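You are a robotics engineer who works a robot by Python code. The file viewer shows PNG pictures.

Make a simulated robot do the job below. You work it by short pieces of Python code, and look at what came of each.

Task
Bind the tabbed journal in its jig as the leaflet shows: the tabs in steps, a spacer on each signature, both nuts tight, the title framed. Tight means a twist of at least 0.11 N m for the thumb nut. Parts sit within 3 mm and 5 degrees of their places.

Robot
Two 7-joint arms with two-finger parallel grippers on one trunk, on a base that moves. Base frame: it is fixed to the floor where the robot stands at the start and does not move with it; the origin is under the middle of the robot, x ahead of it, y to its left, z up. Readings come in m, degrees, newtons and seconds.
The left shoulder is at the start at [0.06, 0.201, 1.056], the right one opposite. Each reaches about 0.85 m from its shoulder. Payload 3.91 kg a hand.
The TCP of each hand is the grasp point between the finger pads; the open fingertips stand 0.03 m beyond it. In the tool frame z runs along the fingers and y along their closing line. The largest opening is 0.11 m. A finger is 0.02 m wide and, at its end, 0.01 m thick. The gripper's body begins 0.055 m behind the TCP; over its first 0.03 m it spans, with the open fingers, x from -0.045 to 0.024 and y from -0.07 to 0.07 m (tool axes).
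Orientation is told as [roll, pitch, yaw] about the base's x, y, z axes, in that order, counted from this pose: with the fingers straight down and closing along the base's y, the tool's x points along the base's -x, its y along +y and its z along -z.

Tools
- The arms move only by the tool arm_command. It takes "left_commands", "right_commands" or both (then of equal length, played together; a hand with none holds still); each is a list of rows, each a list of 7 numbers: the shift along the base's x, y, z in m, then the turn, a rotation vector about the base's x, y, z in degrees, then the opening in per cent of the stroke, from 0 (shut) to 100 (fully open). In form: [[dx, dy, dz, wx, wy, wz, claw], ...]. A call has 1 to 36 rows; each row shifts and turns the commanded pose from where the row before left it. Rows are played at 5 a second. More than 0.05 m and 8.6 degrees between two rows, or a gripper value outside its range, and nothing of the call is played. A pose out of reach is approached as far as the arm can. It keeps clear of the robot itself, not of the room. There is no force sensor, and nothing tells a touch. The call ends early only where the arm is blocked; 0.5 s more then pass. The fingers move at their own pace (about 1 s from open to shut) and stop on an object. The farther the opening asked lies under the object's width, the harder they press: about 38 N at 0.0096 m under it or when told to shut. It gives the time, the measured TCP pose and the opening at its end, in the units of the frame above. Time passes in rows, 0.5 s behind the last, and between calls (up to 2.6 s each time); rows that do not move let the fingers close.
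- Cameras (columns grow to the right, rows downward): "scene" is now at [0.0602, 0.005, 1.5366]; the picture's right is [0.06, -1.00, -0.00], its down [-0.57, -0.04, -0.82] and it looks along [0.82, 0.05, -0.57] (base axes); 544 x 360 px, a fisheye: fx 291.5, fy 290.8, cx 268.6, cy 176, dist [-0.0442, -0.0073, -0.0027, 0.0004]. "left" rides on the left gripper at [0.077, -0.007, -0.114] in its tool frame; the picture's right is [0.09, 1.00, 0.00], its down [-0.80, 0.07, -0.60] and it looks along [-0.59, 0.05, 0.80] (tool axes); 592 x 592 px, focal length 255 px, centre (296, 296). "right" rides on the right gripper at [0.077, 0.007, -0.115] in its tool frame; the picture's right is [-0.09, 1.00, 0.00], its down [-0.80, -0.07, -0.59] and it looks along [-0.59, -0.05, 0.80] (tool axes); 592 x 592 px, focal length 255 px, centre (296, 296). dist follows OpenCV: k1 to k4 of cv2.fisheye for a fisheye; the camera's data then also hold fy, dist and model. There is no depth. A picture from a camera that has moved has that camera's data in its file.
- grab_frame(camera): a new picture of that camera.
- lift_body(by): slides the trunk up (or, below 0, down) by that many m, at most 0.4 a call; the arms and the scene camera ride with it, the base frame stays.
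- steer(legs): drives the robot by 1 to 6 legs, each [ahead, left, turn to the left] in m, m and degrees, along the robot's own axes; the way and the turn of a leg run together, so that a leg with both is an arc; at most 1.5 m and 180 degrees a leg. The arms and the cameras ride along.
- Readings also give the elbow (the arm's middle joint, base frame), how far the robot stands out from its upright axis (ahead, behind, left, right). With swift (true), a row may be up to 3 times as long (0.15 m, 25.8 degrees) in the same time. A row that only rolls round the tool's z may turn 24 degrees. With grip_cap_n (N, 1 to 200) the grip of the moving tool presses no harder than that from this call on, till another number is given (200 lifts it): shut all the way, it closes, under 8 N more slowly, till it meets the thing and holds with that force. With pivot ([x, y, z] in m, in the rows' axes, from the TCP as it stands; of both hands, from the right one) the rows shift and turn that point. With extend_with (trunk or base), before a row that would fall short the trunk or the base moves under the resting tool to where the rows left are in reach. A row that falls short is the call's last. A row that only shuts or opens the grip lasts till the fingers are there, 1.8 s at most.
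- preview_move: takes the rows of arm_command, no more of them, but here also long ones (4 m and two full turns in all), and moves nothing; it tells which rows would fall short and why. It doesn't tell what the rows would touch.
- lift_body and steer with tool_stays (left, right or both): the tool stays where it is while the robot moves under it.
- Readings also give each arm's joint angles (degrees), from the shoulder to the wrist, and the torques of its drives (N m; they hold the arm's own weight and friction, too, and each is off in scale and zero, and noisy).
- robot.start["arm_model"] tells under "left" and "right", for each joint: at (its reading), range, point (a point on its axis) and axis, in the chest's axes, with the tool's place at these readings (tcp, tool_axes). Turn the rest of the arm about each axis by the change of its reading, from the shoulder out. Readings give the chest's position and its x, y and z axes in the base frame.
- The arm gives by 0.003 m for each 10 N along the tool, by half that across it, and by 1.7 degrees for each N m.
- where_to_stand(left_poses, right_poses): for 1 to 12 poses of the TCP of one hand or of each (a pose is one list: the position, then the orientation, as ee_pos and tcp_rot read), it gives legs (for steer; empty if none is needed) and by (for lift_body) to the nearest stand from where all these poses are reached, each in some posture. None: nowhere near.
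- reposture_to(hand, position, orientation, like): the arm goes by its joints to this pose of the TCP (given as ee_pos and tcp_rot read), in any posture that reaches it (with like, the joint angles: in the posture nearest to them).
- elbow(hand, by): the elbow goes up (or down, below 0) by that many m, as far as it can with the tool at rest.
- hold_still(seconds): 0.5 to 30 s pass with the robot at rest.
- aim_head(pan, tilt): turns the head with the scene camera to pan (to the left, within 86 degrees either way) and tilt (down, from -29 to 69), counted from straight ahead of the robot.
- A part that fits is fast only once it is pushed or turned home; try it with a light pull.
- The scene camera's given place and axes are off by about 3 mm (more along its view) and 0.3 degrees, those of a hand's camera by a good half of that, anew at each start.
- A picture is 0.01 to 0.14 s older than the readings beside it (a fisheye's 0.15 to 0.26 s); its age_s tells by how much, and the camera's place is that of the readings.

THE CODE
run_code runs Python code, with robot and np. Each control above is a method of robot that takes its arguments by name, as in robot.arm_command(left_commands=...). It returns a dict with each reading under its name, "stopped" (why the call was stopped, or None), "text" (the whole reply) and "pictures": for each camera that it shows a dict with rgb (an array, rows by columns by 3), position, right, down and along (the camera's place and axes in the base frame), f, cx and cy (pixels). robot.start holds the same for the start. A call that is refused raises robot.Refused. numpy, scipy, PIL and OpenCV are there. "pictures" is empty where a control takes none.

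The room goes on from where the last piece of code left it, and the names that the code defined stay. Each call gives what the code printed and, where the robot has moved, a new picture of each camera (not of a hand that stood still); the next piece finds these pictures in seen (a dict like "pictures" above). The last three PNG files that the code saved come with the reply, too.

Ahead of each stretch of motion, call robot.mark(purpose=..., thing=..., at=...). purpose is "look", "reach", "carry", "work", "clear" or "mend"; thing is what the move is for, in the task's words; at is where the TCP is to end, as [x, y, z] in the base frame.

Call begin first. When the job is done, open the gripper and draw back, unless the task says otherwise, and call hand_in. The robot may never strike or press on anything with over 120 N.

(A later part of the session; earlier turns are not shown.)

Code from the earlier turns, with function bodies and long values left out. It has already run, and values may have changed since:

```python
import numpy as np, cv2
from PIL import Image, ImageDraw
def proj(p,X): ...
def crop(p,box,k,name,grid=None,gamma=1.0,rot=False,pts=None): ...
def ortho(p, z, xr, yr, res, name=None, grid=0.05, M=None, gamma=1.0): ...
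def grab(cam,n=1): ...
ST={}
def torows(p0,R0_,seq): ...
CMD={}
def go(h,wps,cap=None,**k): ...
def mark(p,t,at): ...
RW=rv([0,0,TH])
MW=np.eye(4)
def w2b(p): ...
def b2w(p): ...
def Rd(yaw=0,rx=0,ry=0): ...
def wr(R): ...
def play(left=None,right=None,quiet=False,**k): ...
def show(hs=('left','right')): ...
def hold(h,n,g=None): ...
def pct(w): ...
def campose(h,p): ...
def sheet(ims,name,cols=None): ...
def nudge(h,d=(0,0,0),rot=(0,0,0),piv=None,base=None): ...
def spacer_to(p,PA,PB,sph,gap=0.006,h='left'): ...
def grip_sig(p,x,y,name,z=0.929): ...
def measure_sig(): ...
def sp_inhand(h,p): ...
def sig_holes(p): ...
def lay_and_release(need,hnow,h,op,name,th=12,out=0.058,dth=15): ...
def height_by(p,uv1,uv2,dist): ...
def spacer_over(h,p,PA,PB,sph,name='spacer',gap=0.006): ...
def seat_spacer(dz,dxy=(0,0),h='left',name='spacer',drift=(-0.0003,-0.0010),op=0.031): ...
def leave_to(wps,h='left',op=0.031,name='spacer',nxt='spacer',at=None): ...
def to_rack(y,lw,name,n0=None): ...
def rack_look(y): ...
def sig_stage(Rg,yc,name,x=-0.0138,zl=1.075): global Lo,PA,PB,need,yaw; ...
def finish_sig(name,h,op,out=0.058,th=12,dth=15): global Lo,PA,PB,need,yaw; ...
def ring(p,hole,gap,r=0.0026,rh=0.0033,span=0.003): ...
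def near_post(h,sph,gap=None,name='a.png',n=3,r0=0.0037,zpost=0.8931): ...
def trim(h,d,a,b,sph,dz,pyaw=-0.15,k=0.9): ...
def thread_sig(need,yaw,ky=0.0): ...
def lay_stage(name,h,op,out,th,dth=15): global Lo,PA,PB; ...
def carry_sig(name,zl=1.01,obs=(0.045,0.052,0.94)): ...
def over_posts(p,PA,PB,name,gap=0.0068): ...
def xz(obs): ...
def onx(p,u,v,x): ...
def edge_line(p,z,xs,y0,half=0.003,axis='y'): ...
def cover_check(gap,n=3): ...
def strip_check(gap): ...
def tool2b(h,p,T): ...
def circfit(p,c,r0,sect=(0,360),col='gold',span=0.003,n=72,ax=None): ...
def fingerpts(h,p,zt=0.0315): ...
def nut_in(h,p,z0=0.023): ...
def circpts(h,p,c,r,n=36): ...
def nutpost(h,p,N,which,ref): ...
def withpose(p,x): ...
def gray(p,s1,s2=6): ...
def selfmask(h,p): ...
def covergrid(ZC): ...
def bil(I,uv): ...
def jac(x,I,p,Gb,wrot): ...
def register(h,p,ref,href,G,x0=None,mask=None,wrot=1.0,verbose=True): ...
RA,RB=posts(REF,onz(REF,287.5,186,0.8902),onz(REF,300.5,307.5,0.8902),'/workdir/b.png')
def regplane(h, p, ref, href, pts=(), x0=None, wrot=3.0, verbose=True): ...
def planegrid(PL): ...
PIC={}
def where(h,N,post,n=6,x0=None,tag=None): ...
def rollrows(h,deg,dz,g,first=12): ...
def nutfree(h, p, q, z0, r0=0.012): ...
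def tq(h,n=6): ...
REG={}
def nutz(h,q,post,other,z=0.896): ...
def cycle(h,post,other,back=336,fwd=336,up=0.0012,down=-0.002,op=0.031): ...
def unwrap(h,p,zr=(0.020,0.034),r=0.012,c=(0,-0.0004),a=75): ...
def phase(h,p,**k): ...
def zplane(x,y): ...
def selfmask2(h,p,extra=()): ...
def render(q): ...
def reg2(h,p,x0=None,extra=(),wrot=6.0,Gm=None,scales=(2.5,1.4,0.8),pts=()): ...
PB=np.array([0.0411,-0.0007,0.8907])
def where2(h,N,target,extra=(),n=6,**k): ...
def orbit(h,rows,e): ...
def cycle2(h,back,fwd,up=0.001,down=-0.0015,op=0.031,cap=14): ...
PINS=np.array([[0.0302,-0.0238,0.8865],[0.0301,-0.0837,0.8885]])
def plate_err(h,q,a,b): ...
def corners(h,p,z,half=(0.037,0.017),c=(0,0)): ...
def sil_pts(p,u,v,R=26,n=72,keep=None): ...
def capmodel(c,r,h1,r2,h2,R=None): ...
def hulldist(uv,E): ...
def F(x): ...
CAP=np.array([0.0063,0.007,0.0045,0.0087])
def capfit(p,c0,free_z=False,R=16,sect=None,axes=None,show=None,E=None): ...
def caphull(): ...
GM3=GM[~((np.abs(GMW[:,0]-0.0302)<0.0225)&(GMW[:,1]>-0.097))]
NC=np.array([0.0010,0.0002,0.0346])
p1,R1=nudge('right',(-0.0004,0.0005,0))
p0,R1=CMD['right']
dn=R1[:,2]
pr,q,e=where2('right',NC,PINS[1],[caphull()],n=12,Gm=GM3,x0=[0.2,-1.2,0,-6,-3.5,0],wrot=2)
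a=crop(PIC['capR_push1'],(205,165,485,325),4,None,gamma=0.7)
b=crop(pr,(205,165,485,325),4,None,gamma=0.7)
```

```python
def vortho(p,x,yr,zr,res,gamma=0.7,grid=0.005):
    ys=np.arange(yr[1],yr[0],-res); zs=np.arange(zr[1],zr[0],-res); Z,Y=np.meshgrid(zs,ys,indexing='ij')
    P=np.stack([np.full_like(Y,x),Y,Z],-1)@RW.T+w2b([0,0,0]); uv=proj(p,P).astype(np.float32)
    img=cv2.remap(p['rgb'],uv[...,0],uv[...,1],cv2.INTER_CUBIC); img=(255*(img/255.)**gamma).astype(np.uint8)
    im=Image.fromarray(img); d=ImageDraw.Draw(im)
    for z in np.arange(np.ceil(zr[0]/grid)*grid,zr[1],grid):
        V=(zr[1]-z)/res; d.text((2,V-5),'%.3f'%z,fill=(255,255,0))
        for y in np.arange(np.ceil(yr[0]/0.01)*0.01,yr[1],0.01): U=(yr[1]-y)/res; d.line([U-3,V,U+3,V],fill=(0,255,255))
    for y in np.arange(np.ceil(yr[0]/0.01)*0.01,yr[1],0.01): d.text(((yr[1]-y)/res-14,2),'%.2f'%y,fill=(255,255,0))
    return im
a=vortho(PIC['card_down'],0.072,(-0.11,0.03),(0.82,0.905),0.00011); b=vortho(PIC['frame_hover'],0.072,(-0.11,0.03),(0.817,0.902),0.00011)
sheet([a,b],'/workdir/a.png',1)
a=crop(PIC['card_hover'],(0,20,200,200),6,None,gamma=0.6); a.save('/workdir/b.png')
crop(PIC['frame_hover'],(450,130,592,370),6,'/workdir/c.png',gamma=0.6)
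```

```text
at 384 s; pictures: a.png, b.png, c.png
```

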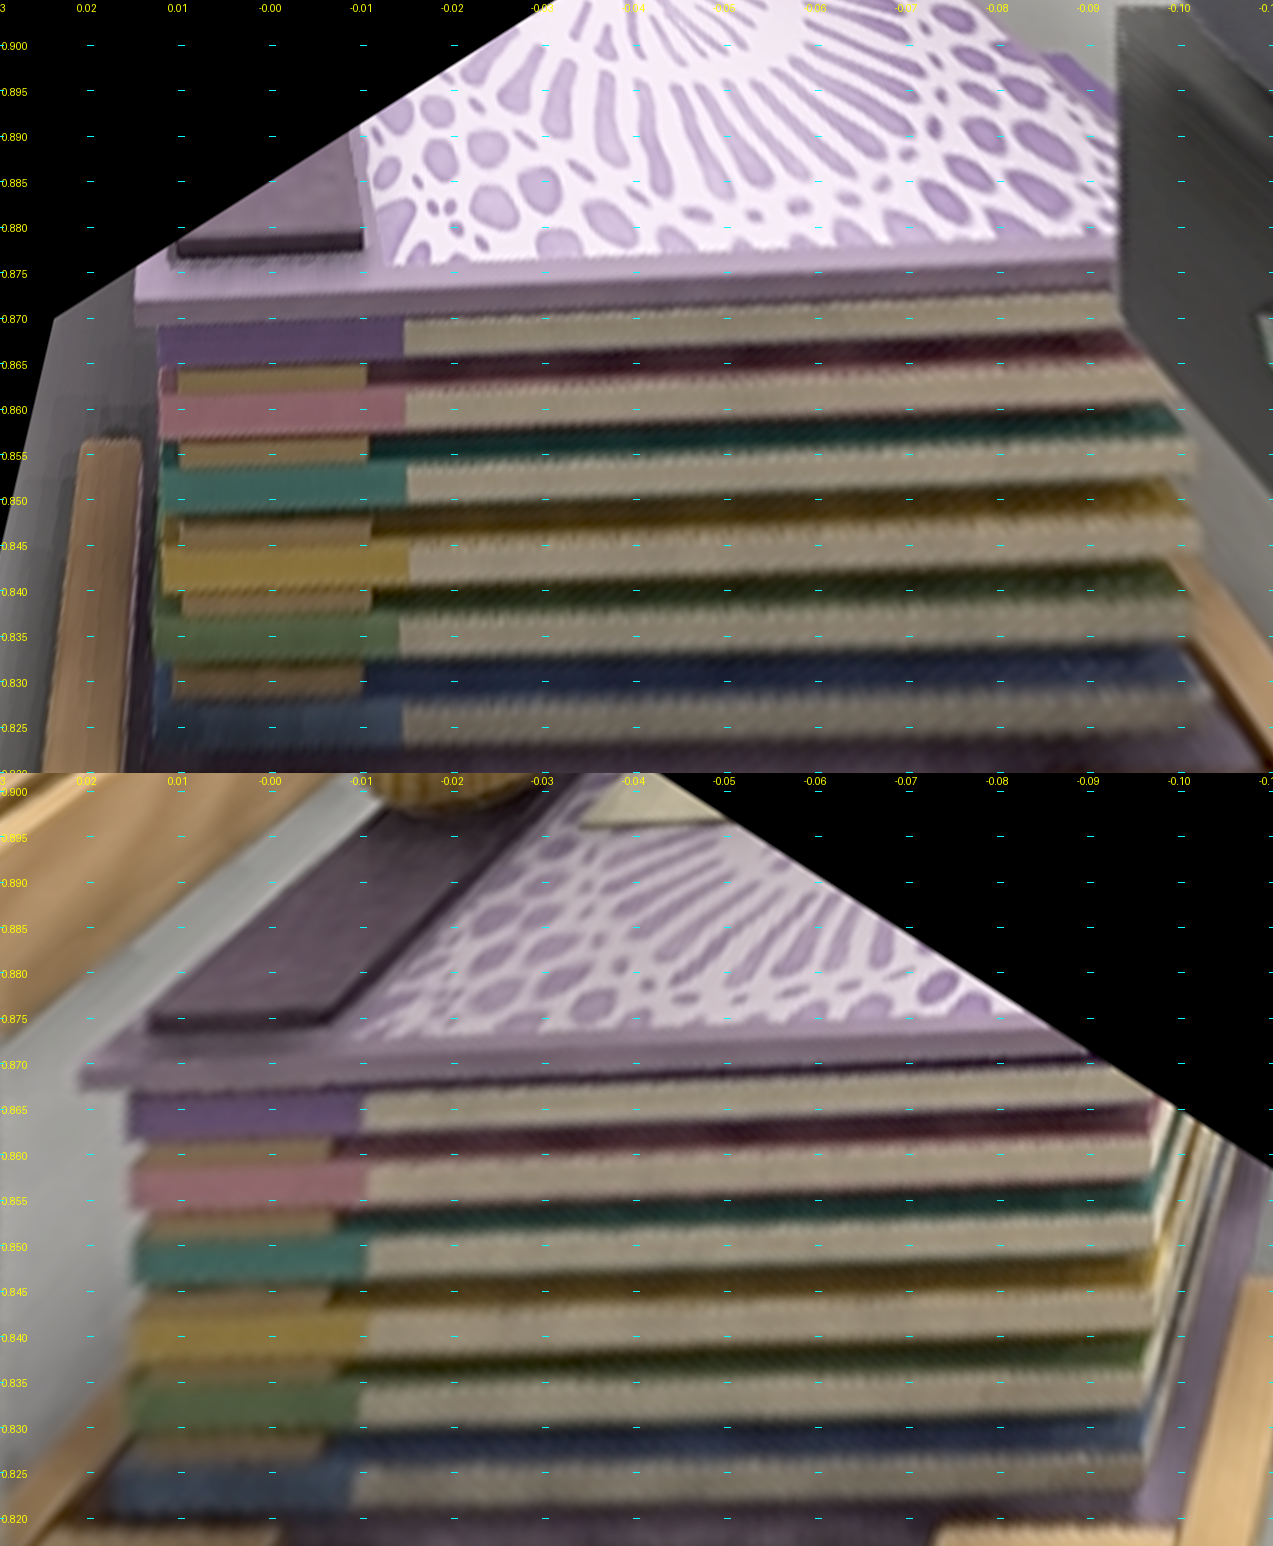

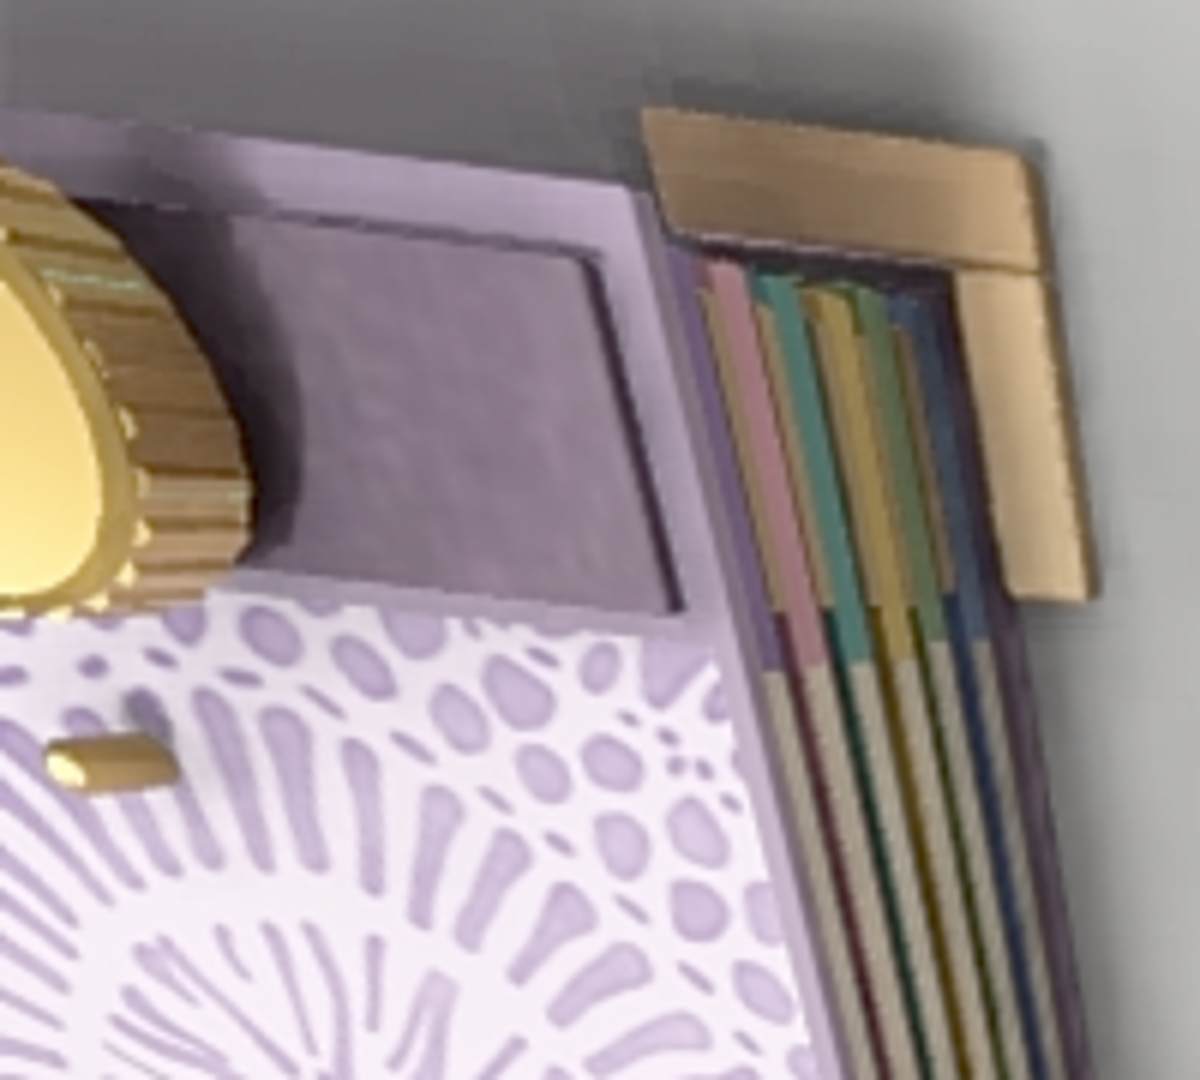

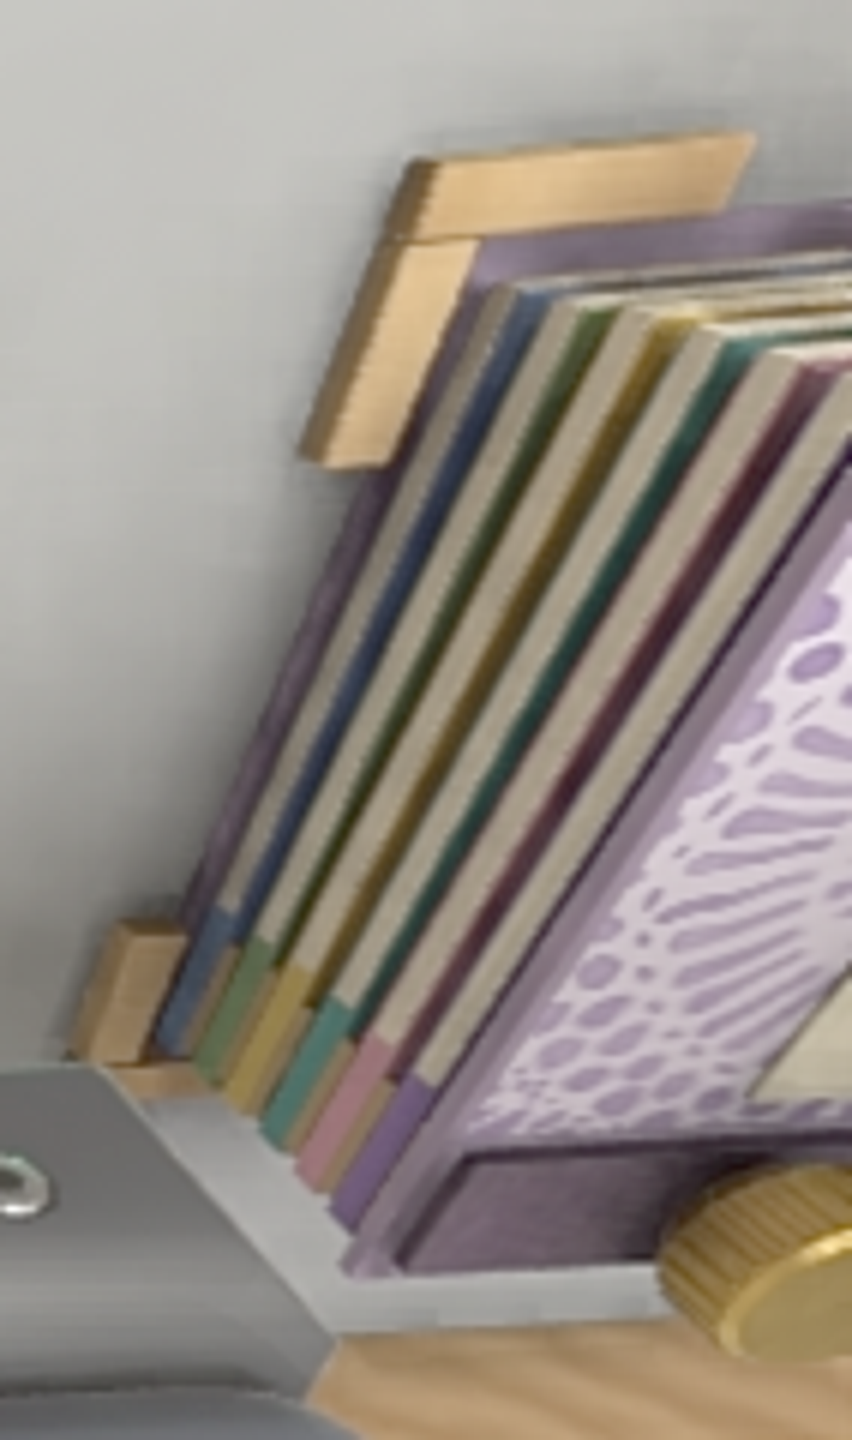

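```python
p0,R1=CMD['right']; dn=R1[:,2]
mark('work','cap',p0-dn*0.0115)
play(right=torows(p0,R1,[(p0-dn*s,R1,0) for s in(0.004,0.008,0.0115)]))
pr,q,e=where2('right',NC,PINS[1],[caphull()],n=12,Gm=GM3,wrot=2)
```

```text
right W [ 0.029  -0.0789  0.9224] [ 0.1  2.1 89.3] open 0.0121 | read-cmd mm [-0.6  1.2 -0.3] deg [-0.1  0.1 -0.7]
   q [-25.2, 37.9, -10.4, 101.8, -19.7, 49.1, -57.8] elbow [-0.174 -0.189  1.336] tq [-3.81, -12.93, 0.43, -4.87, -0.35, 0.41, 0.02]
clock 384.9 chest [0.2928, -0.2636, 1.0565] [0.2923, -0.2643, 12.1]
reg n 14886 corr 0.992 shift [ 0.74 -1.36 -2.17] rot [1.91 0.57 0.8 ]
tool [ 0.0307 -0.0821  0.9179] [ 0.2   0.18 90.32] part - target mm [ 0.25  0.54 -5.21]
at 385 s; pictures: scene, right
```

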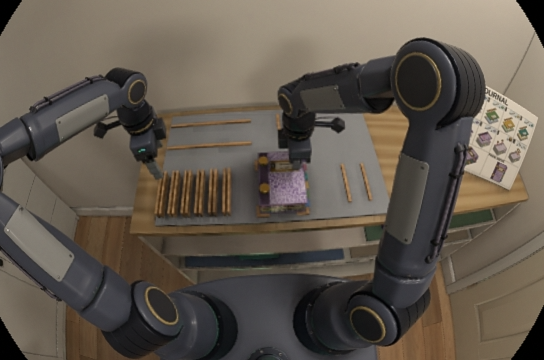

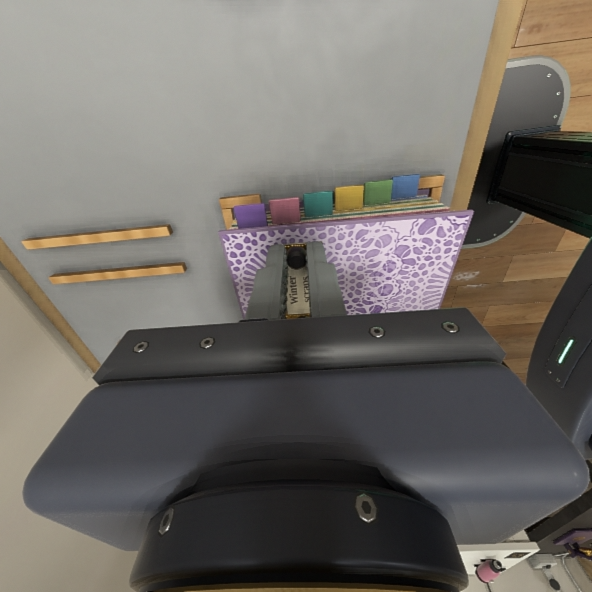

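```python
p0,R1=CMD['right']; dn=R1[:,2]
restR=w2b([0.035,-0.115,0.995])
mark('clear','cap',restR)
play(right=torows(p0,R1,[(p0+dn*0.0022,R1,0),(p0+dn*0.0044,R1,0)])+hold('right',1,pct(0.026)),grip_cap_n=200)
if ST['right_opening']>0.02:
    p0,R1=CMD['right']
    go('right',[(p0-dn*0.03,R1,pct(0.035),0.015),(restR,Rd(90),100,0.03)])
    pr=grab('right',16); pr['open']=ST['right_opening']; PIC['final']=pr; q=reg2('right',pr,Gm=GM3,wrot=2); REG['final']=q
    crop(pr,(190,190,440,330),6,'/workdir/a.png',gamma=0.9)
    ortho(q,0.882,(-0.09,0.09),(-0.135,0.03),0.00018,'/workdir/b.png',0.02,M=MW)
```

```text
right W [ 0.0303 -0.081   0.9193] [-0.   2.2 89.3] open 0.0261 | read-cmd mm [ 0.7 -0.7  1. ] deg [-0.2  0.  -0.7]
   q [-24.9, 38.4, -10.4, 101.7, -19.8, 48.5, -57.8] elbow [-0.173 -0.188  1.335] tq [-4.28, -12.36, 1.32, -4.64, -0.08, 0.04, 0.05]
clock 385.8 chest [0.2928, -0.2639, 1.0566] [0.2923, -0.2644, 12.1]
right W [ 0.0334 -0.1131  0.9965] [-0.2  0.2 89.5] open 0.11 | read-cmd mm [-1.6  1.9  1.5] deg [-0.2 -0.2 -0.5]
   q [-22.4, 28.1, -9.0, 98.3, -17.9, 60.1, -64.5] elbow [-0.213 -0.228  1.355] tq [-3.31, -10.86, 1.62, -5.55, 0.0, 0.13, -0.02]
clock 387.5 chest [0.2928, -0.264, 1.0566] [0.2923, -0.2643, 12.1]
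reg n 19601 corr 0.942 shift [ 0.12 -0.08  0.19] rot [-0.1   0.06  0.32]
at 387 s; pictures: scene, right, a.png, b.png
```

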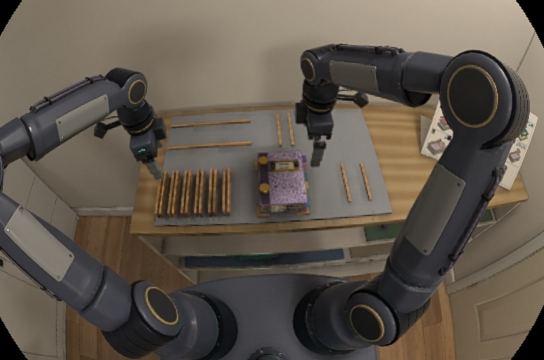

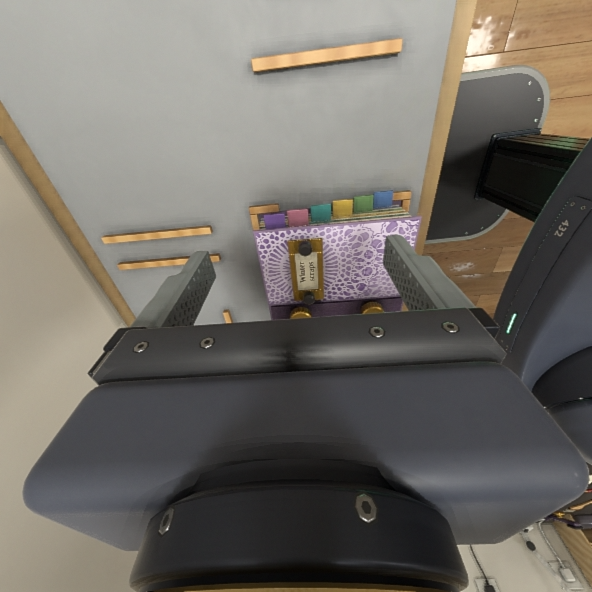

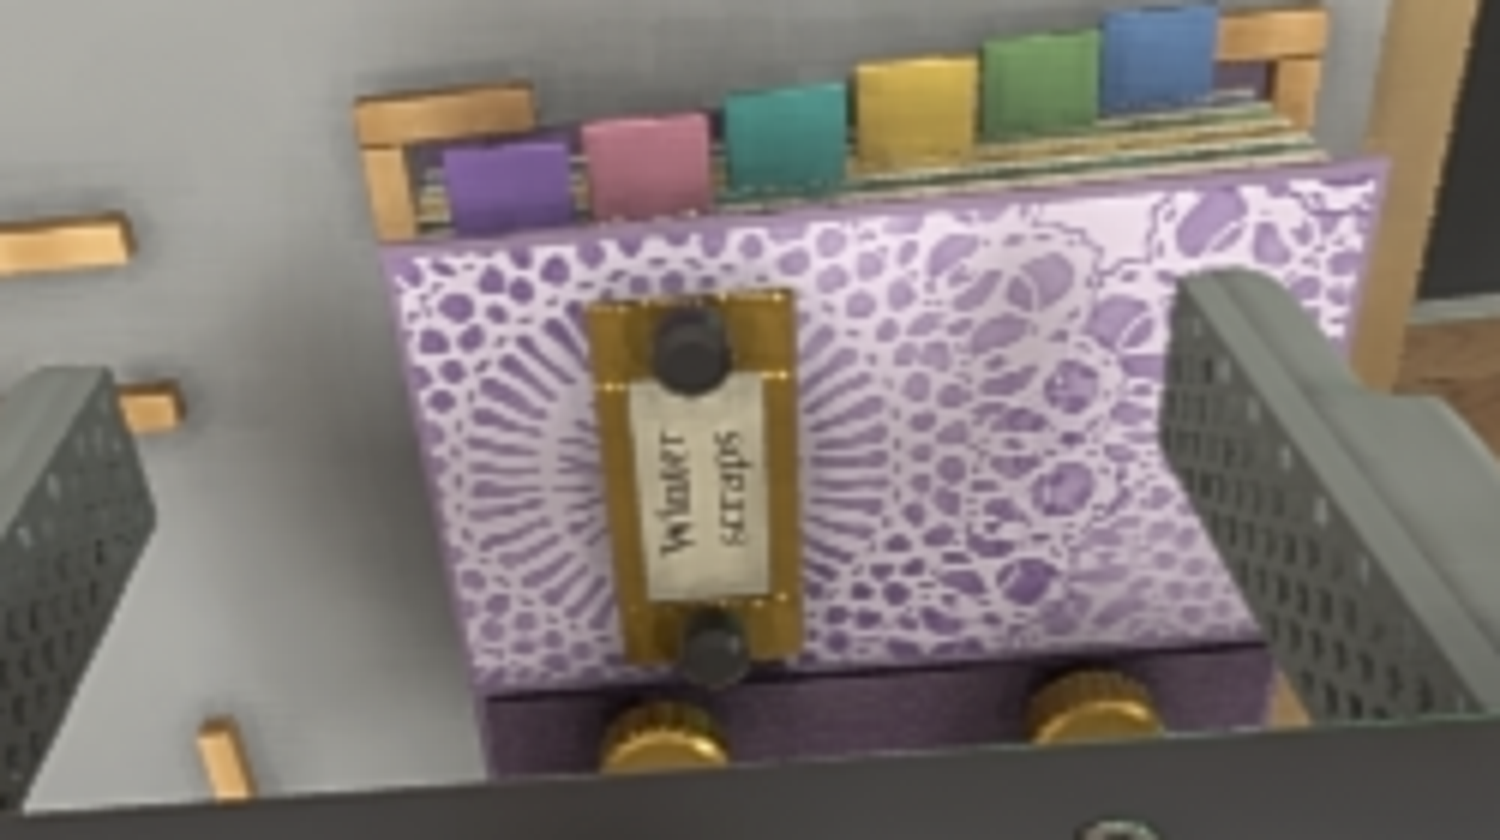

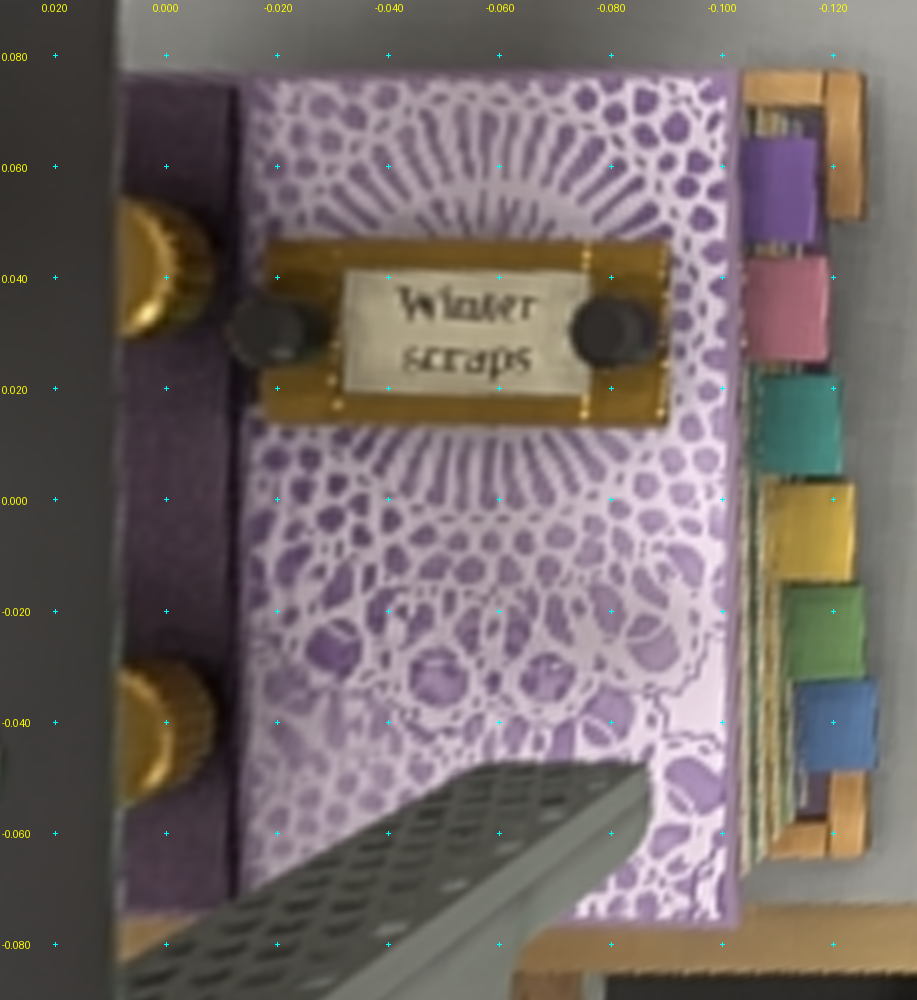

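```python
q_=REG[338.1]
for nm,P in(('front',RA+[-0.0005,-0.001,0]),('back',PB)):
    for z in(0.895,0.897):
        c,r,e_=circfit(q_,w2b([*P[:2],z]),0.012,span=0.0025); print(nm,z,np.round(b2w(c),4),round(r,2))
ps=grab('scene',8); crop(ps,(120,80,544,260),4,'/workdir/a.png')
show()
```

```text
front 0.895 [-3.84e-02  3.00e-04  8.95e-01] 12.07
front 0.897 [-3.76e-02  7.00e-04  8.97e-01] 11.88
back 0.895 [ 4.15e-02 -2.00e-04  8.95e-01] 12.26
back 0.897 [4.12e-02 1.00e-04 8.97e-01] 12.09
left W [0.0028 0.2478 1.0032] [  0.2   0.1 -79.7] open 0.0795 | read-cmd mm [ 2.8 -2.2  3.2] deg [ 0.13 -0.18  0.3 ]
   q [28.3, 23.4, 42.0, 104.2, -38.6, 67.8, -50.7] elbow [-0.253  0.388  1.327] tq [-4.7, -10.62, 5.37, -3.69, -0.06, 0.21, 0.01]
right W [ 0.0334 -0.1131  0.9965] [-0.2  0.2 89.5] open 0.11 | read-cmd mm [-1.6  1.9  1.5] deg [-0.2 -0.2 -0.5]
   q [-22.4, 28.1, -9.0, 98.3, -17.9, 60.1, -64.5] elbow [-0.213 -0.228  1.355] tq [-3.31, -10.86, 1.62, -5.55, 0.0, 0.13, -0.02]
clock 387.5 chest [0.2928, -0.264, 1.0566] [0.2923, -0.2643, 12.1]
at 387 s; pictures: a.png
```

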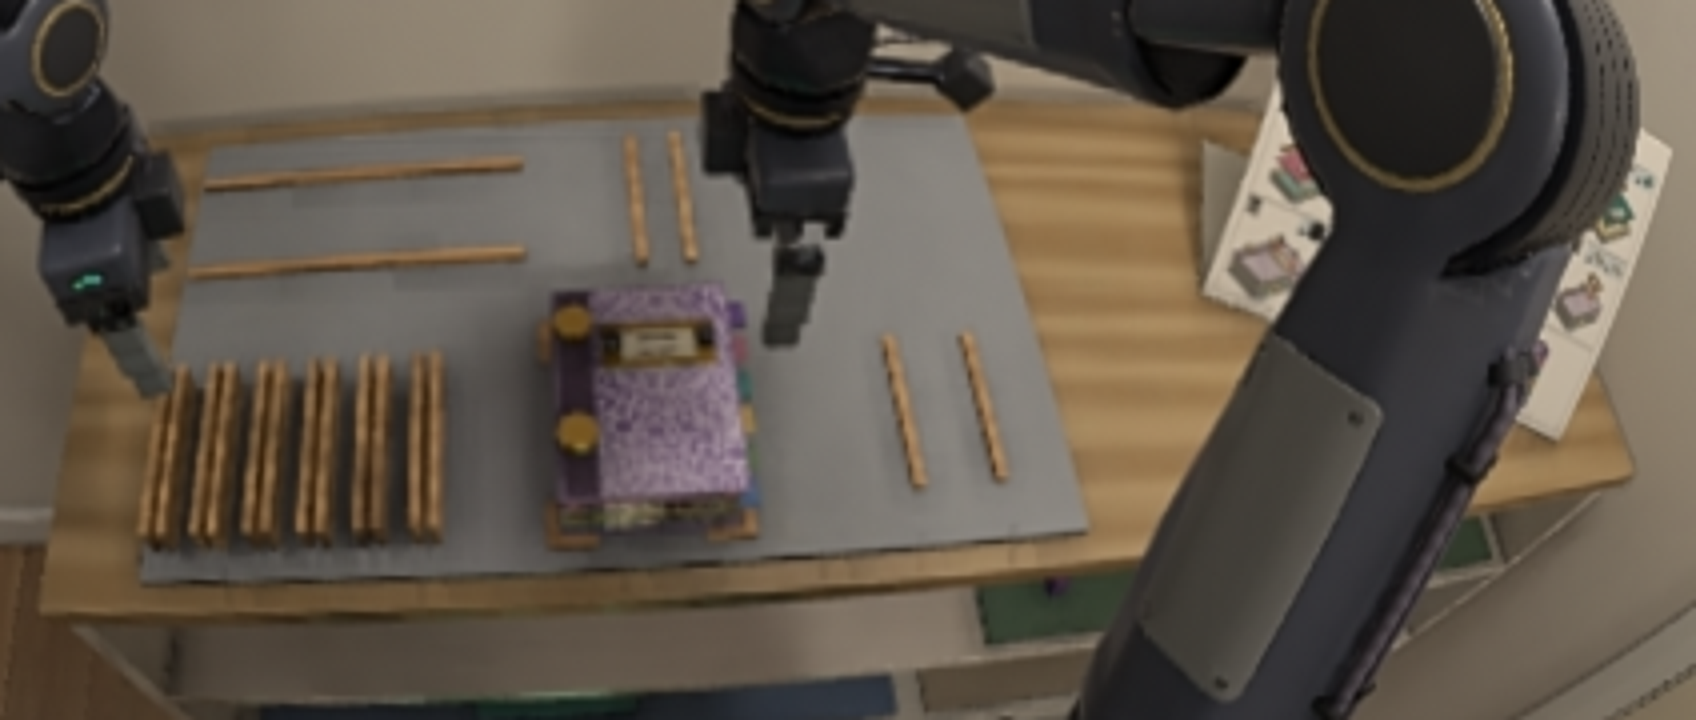

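Request:
hand_in()

```text
Handed in.
```

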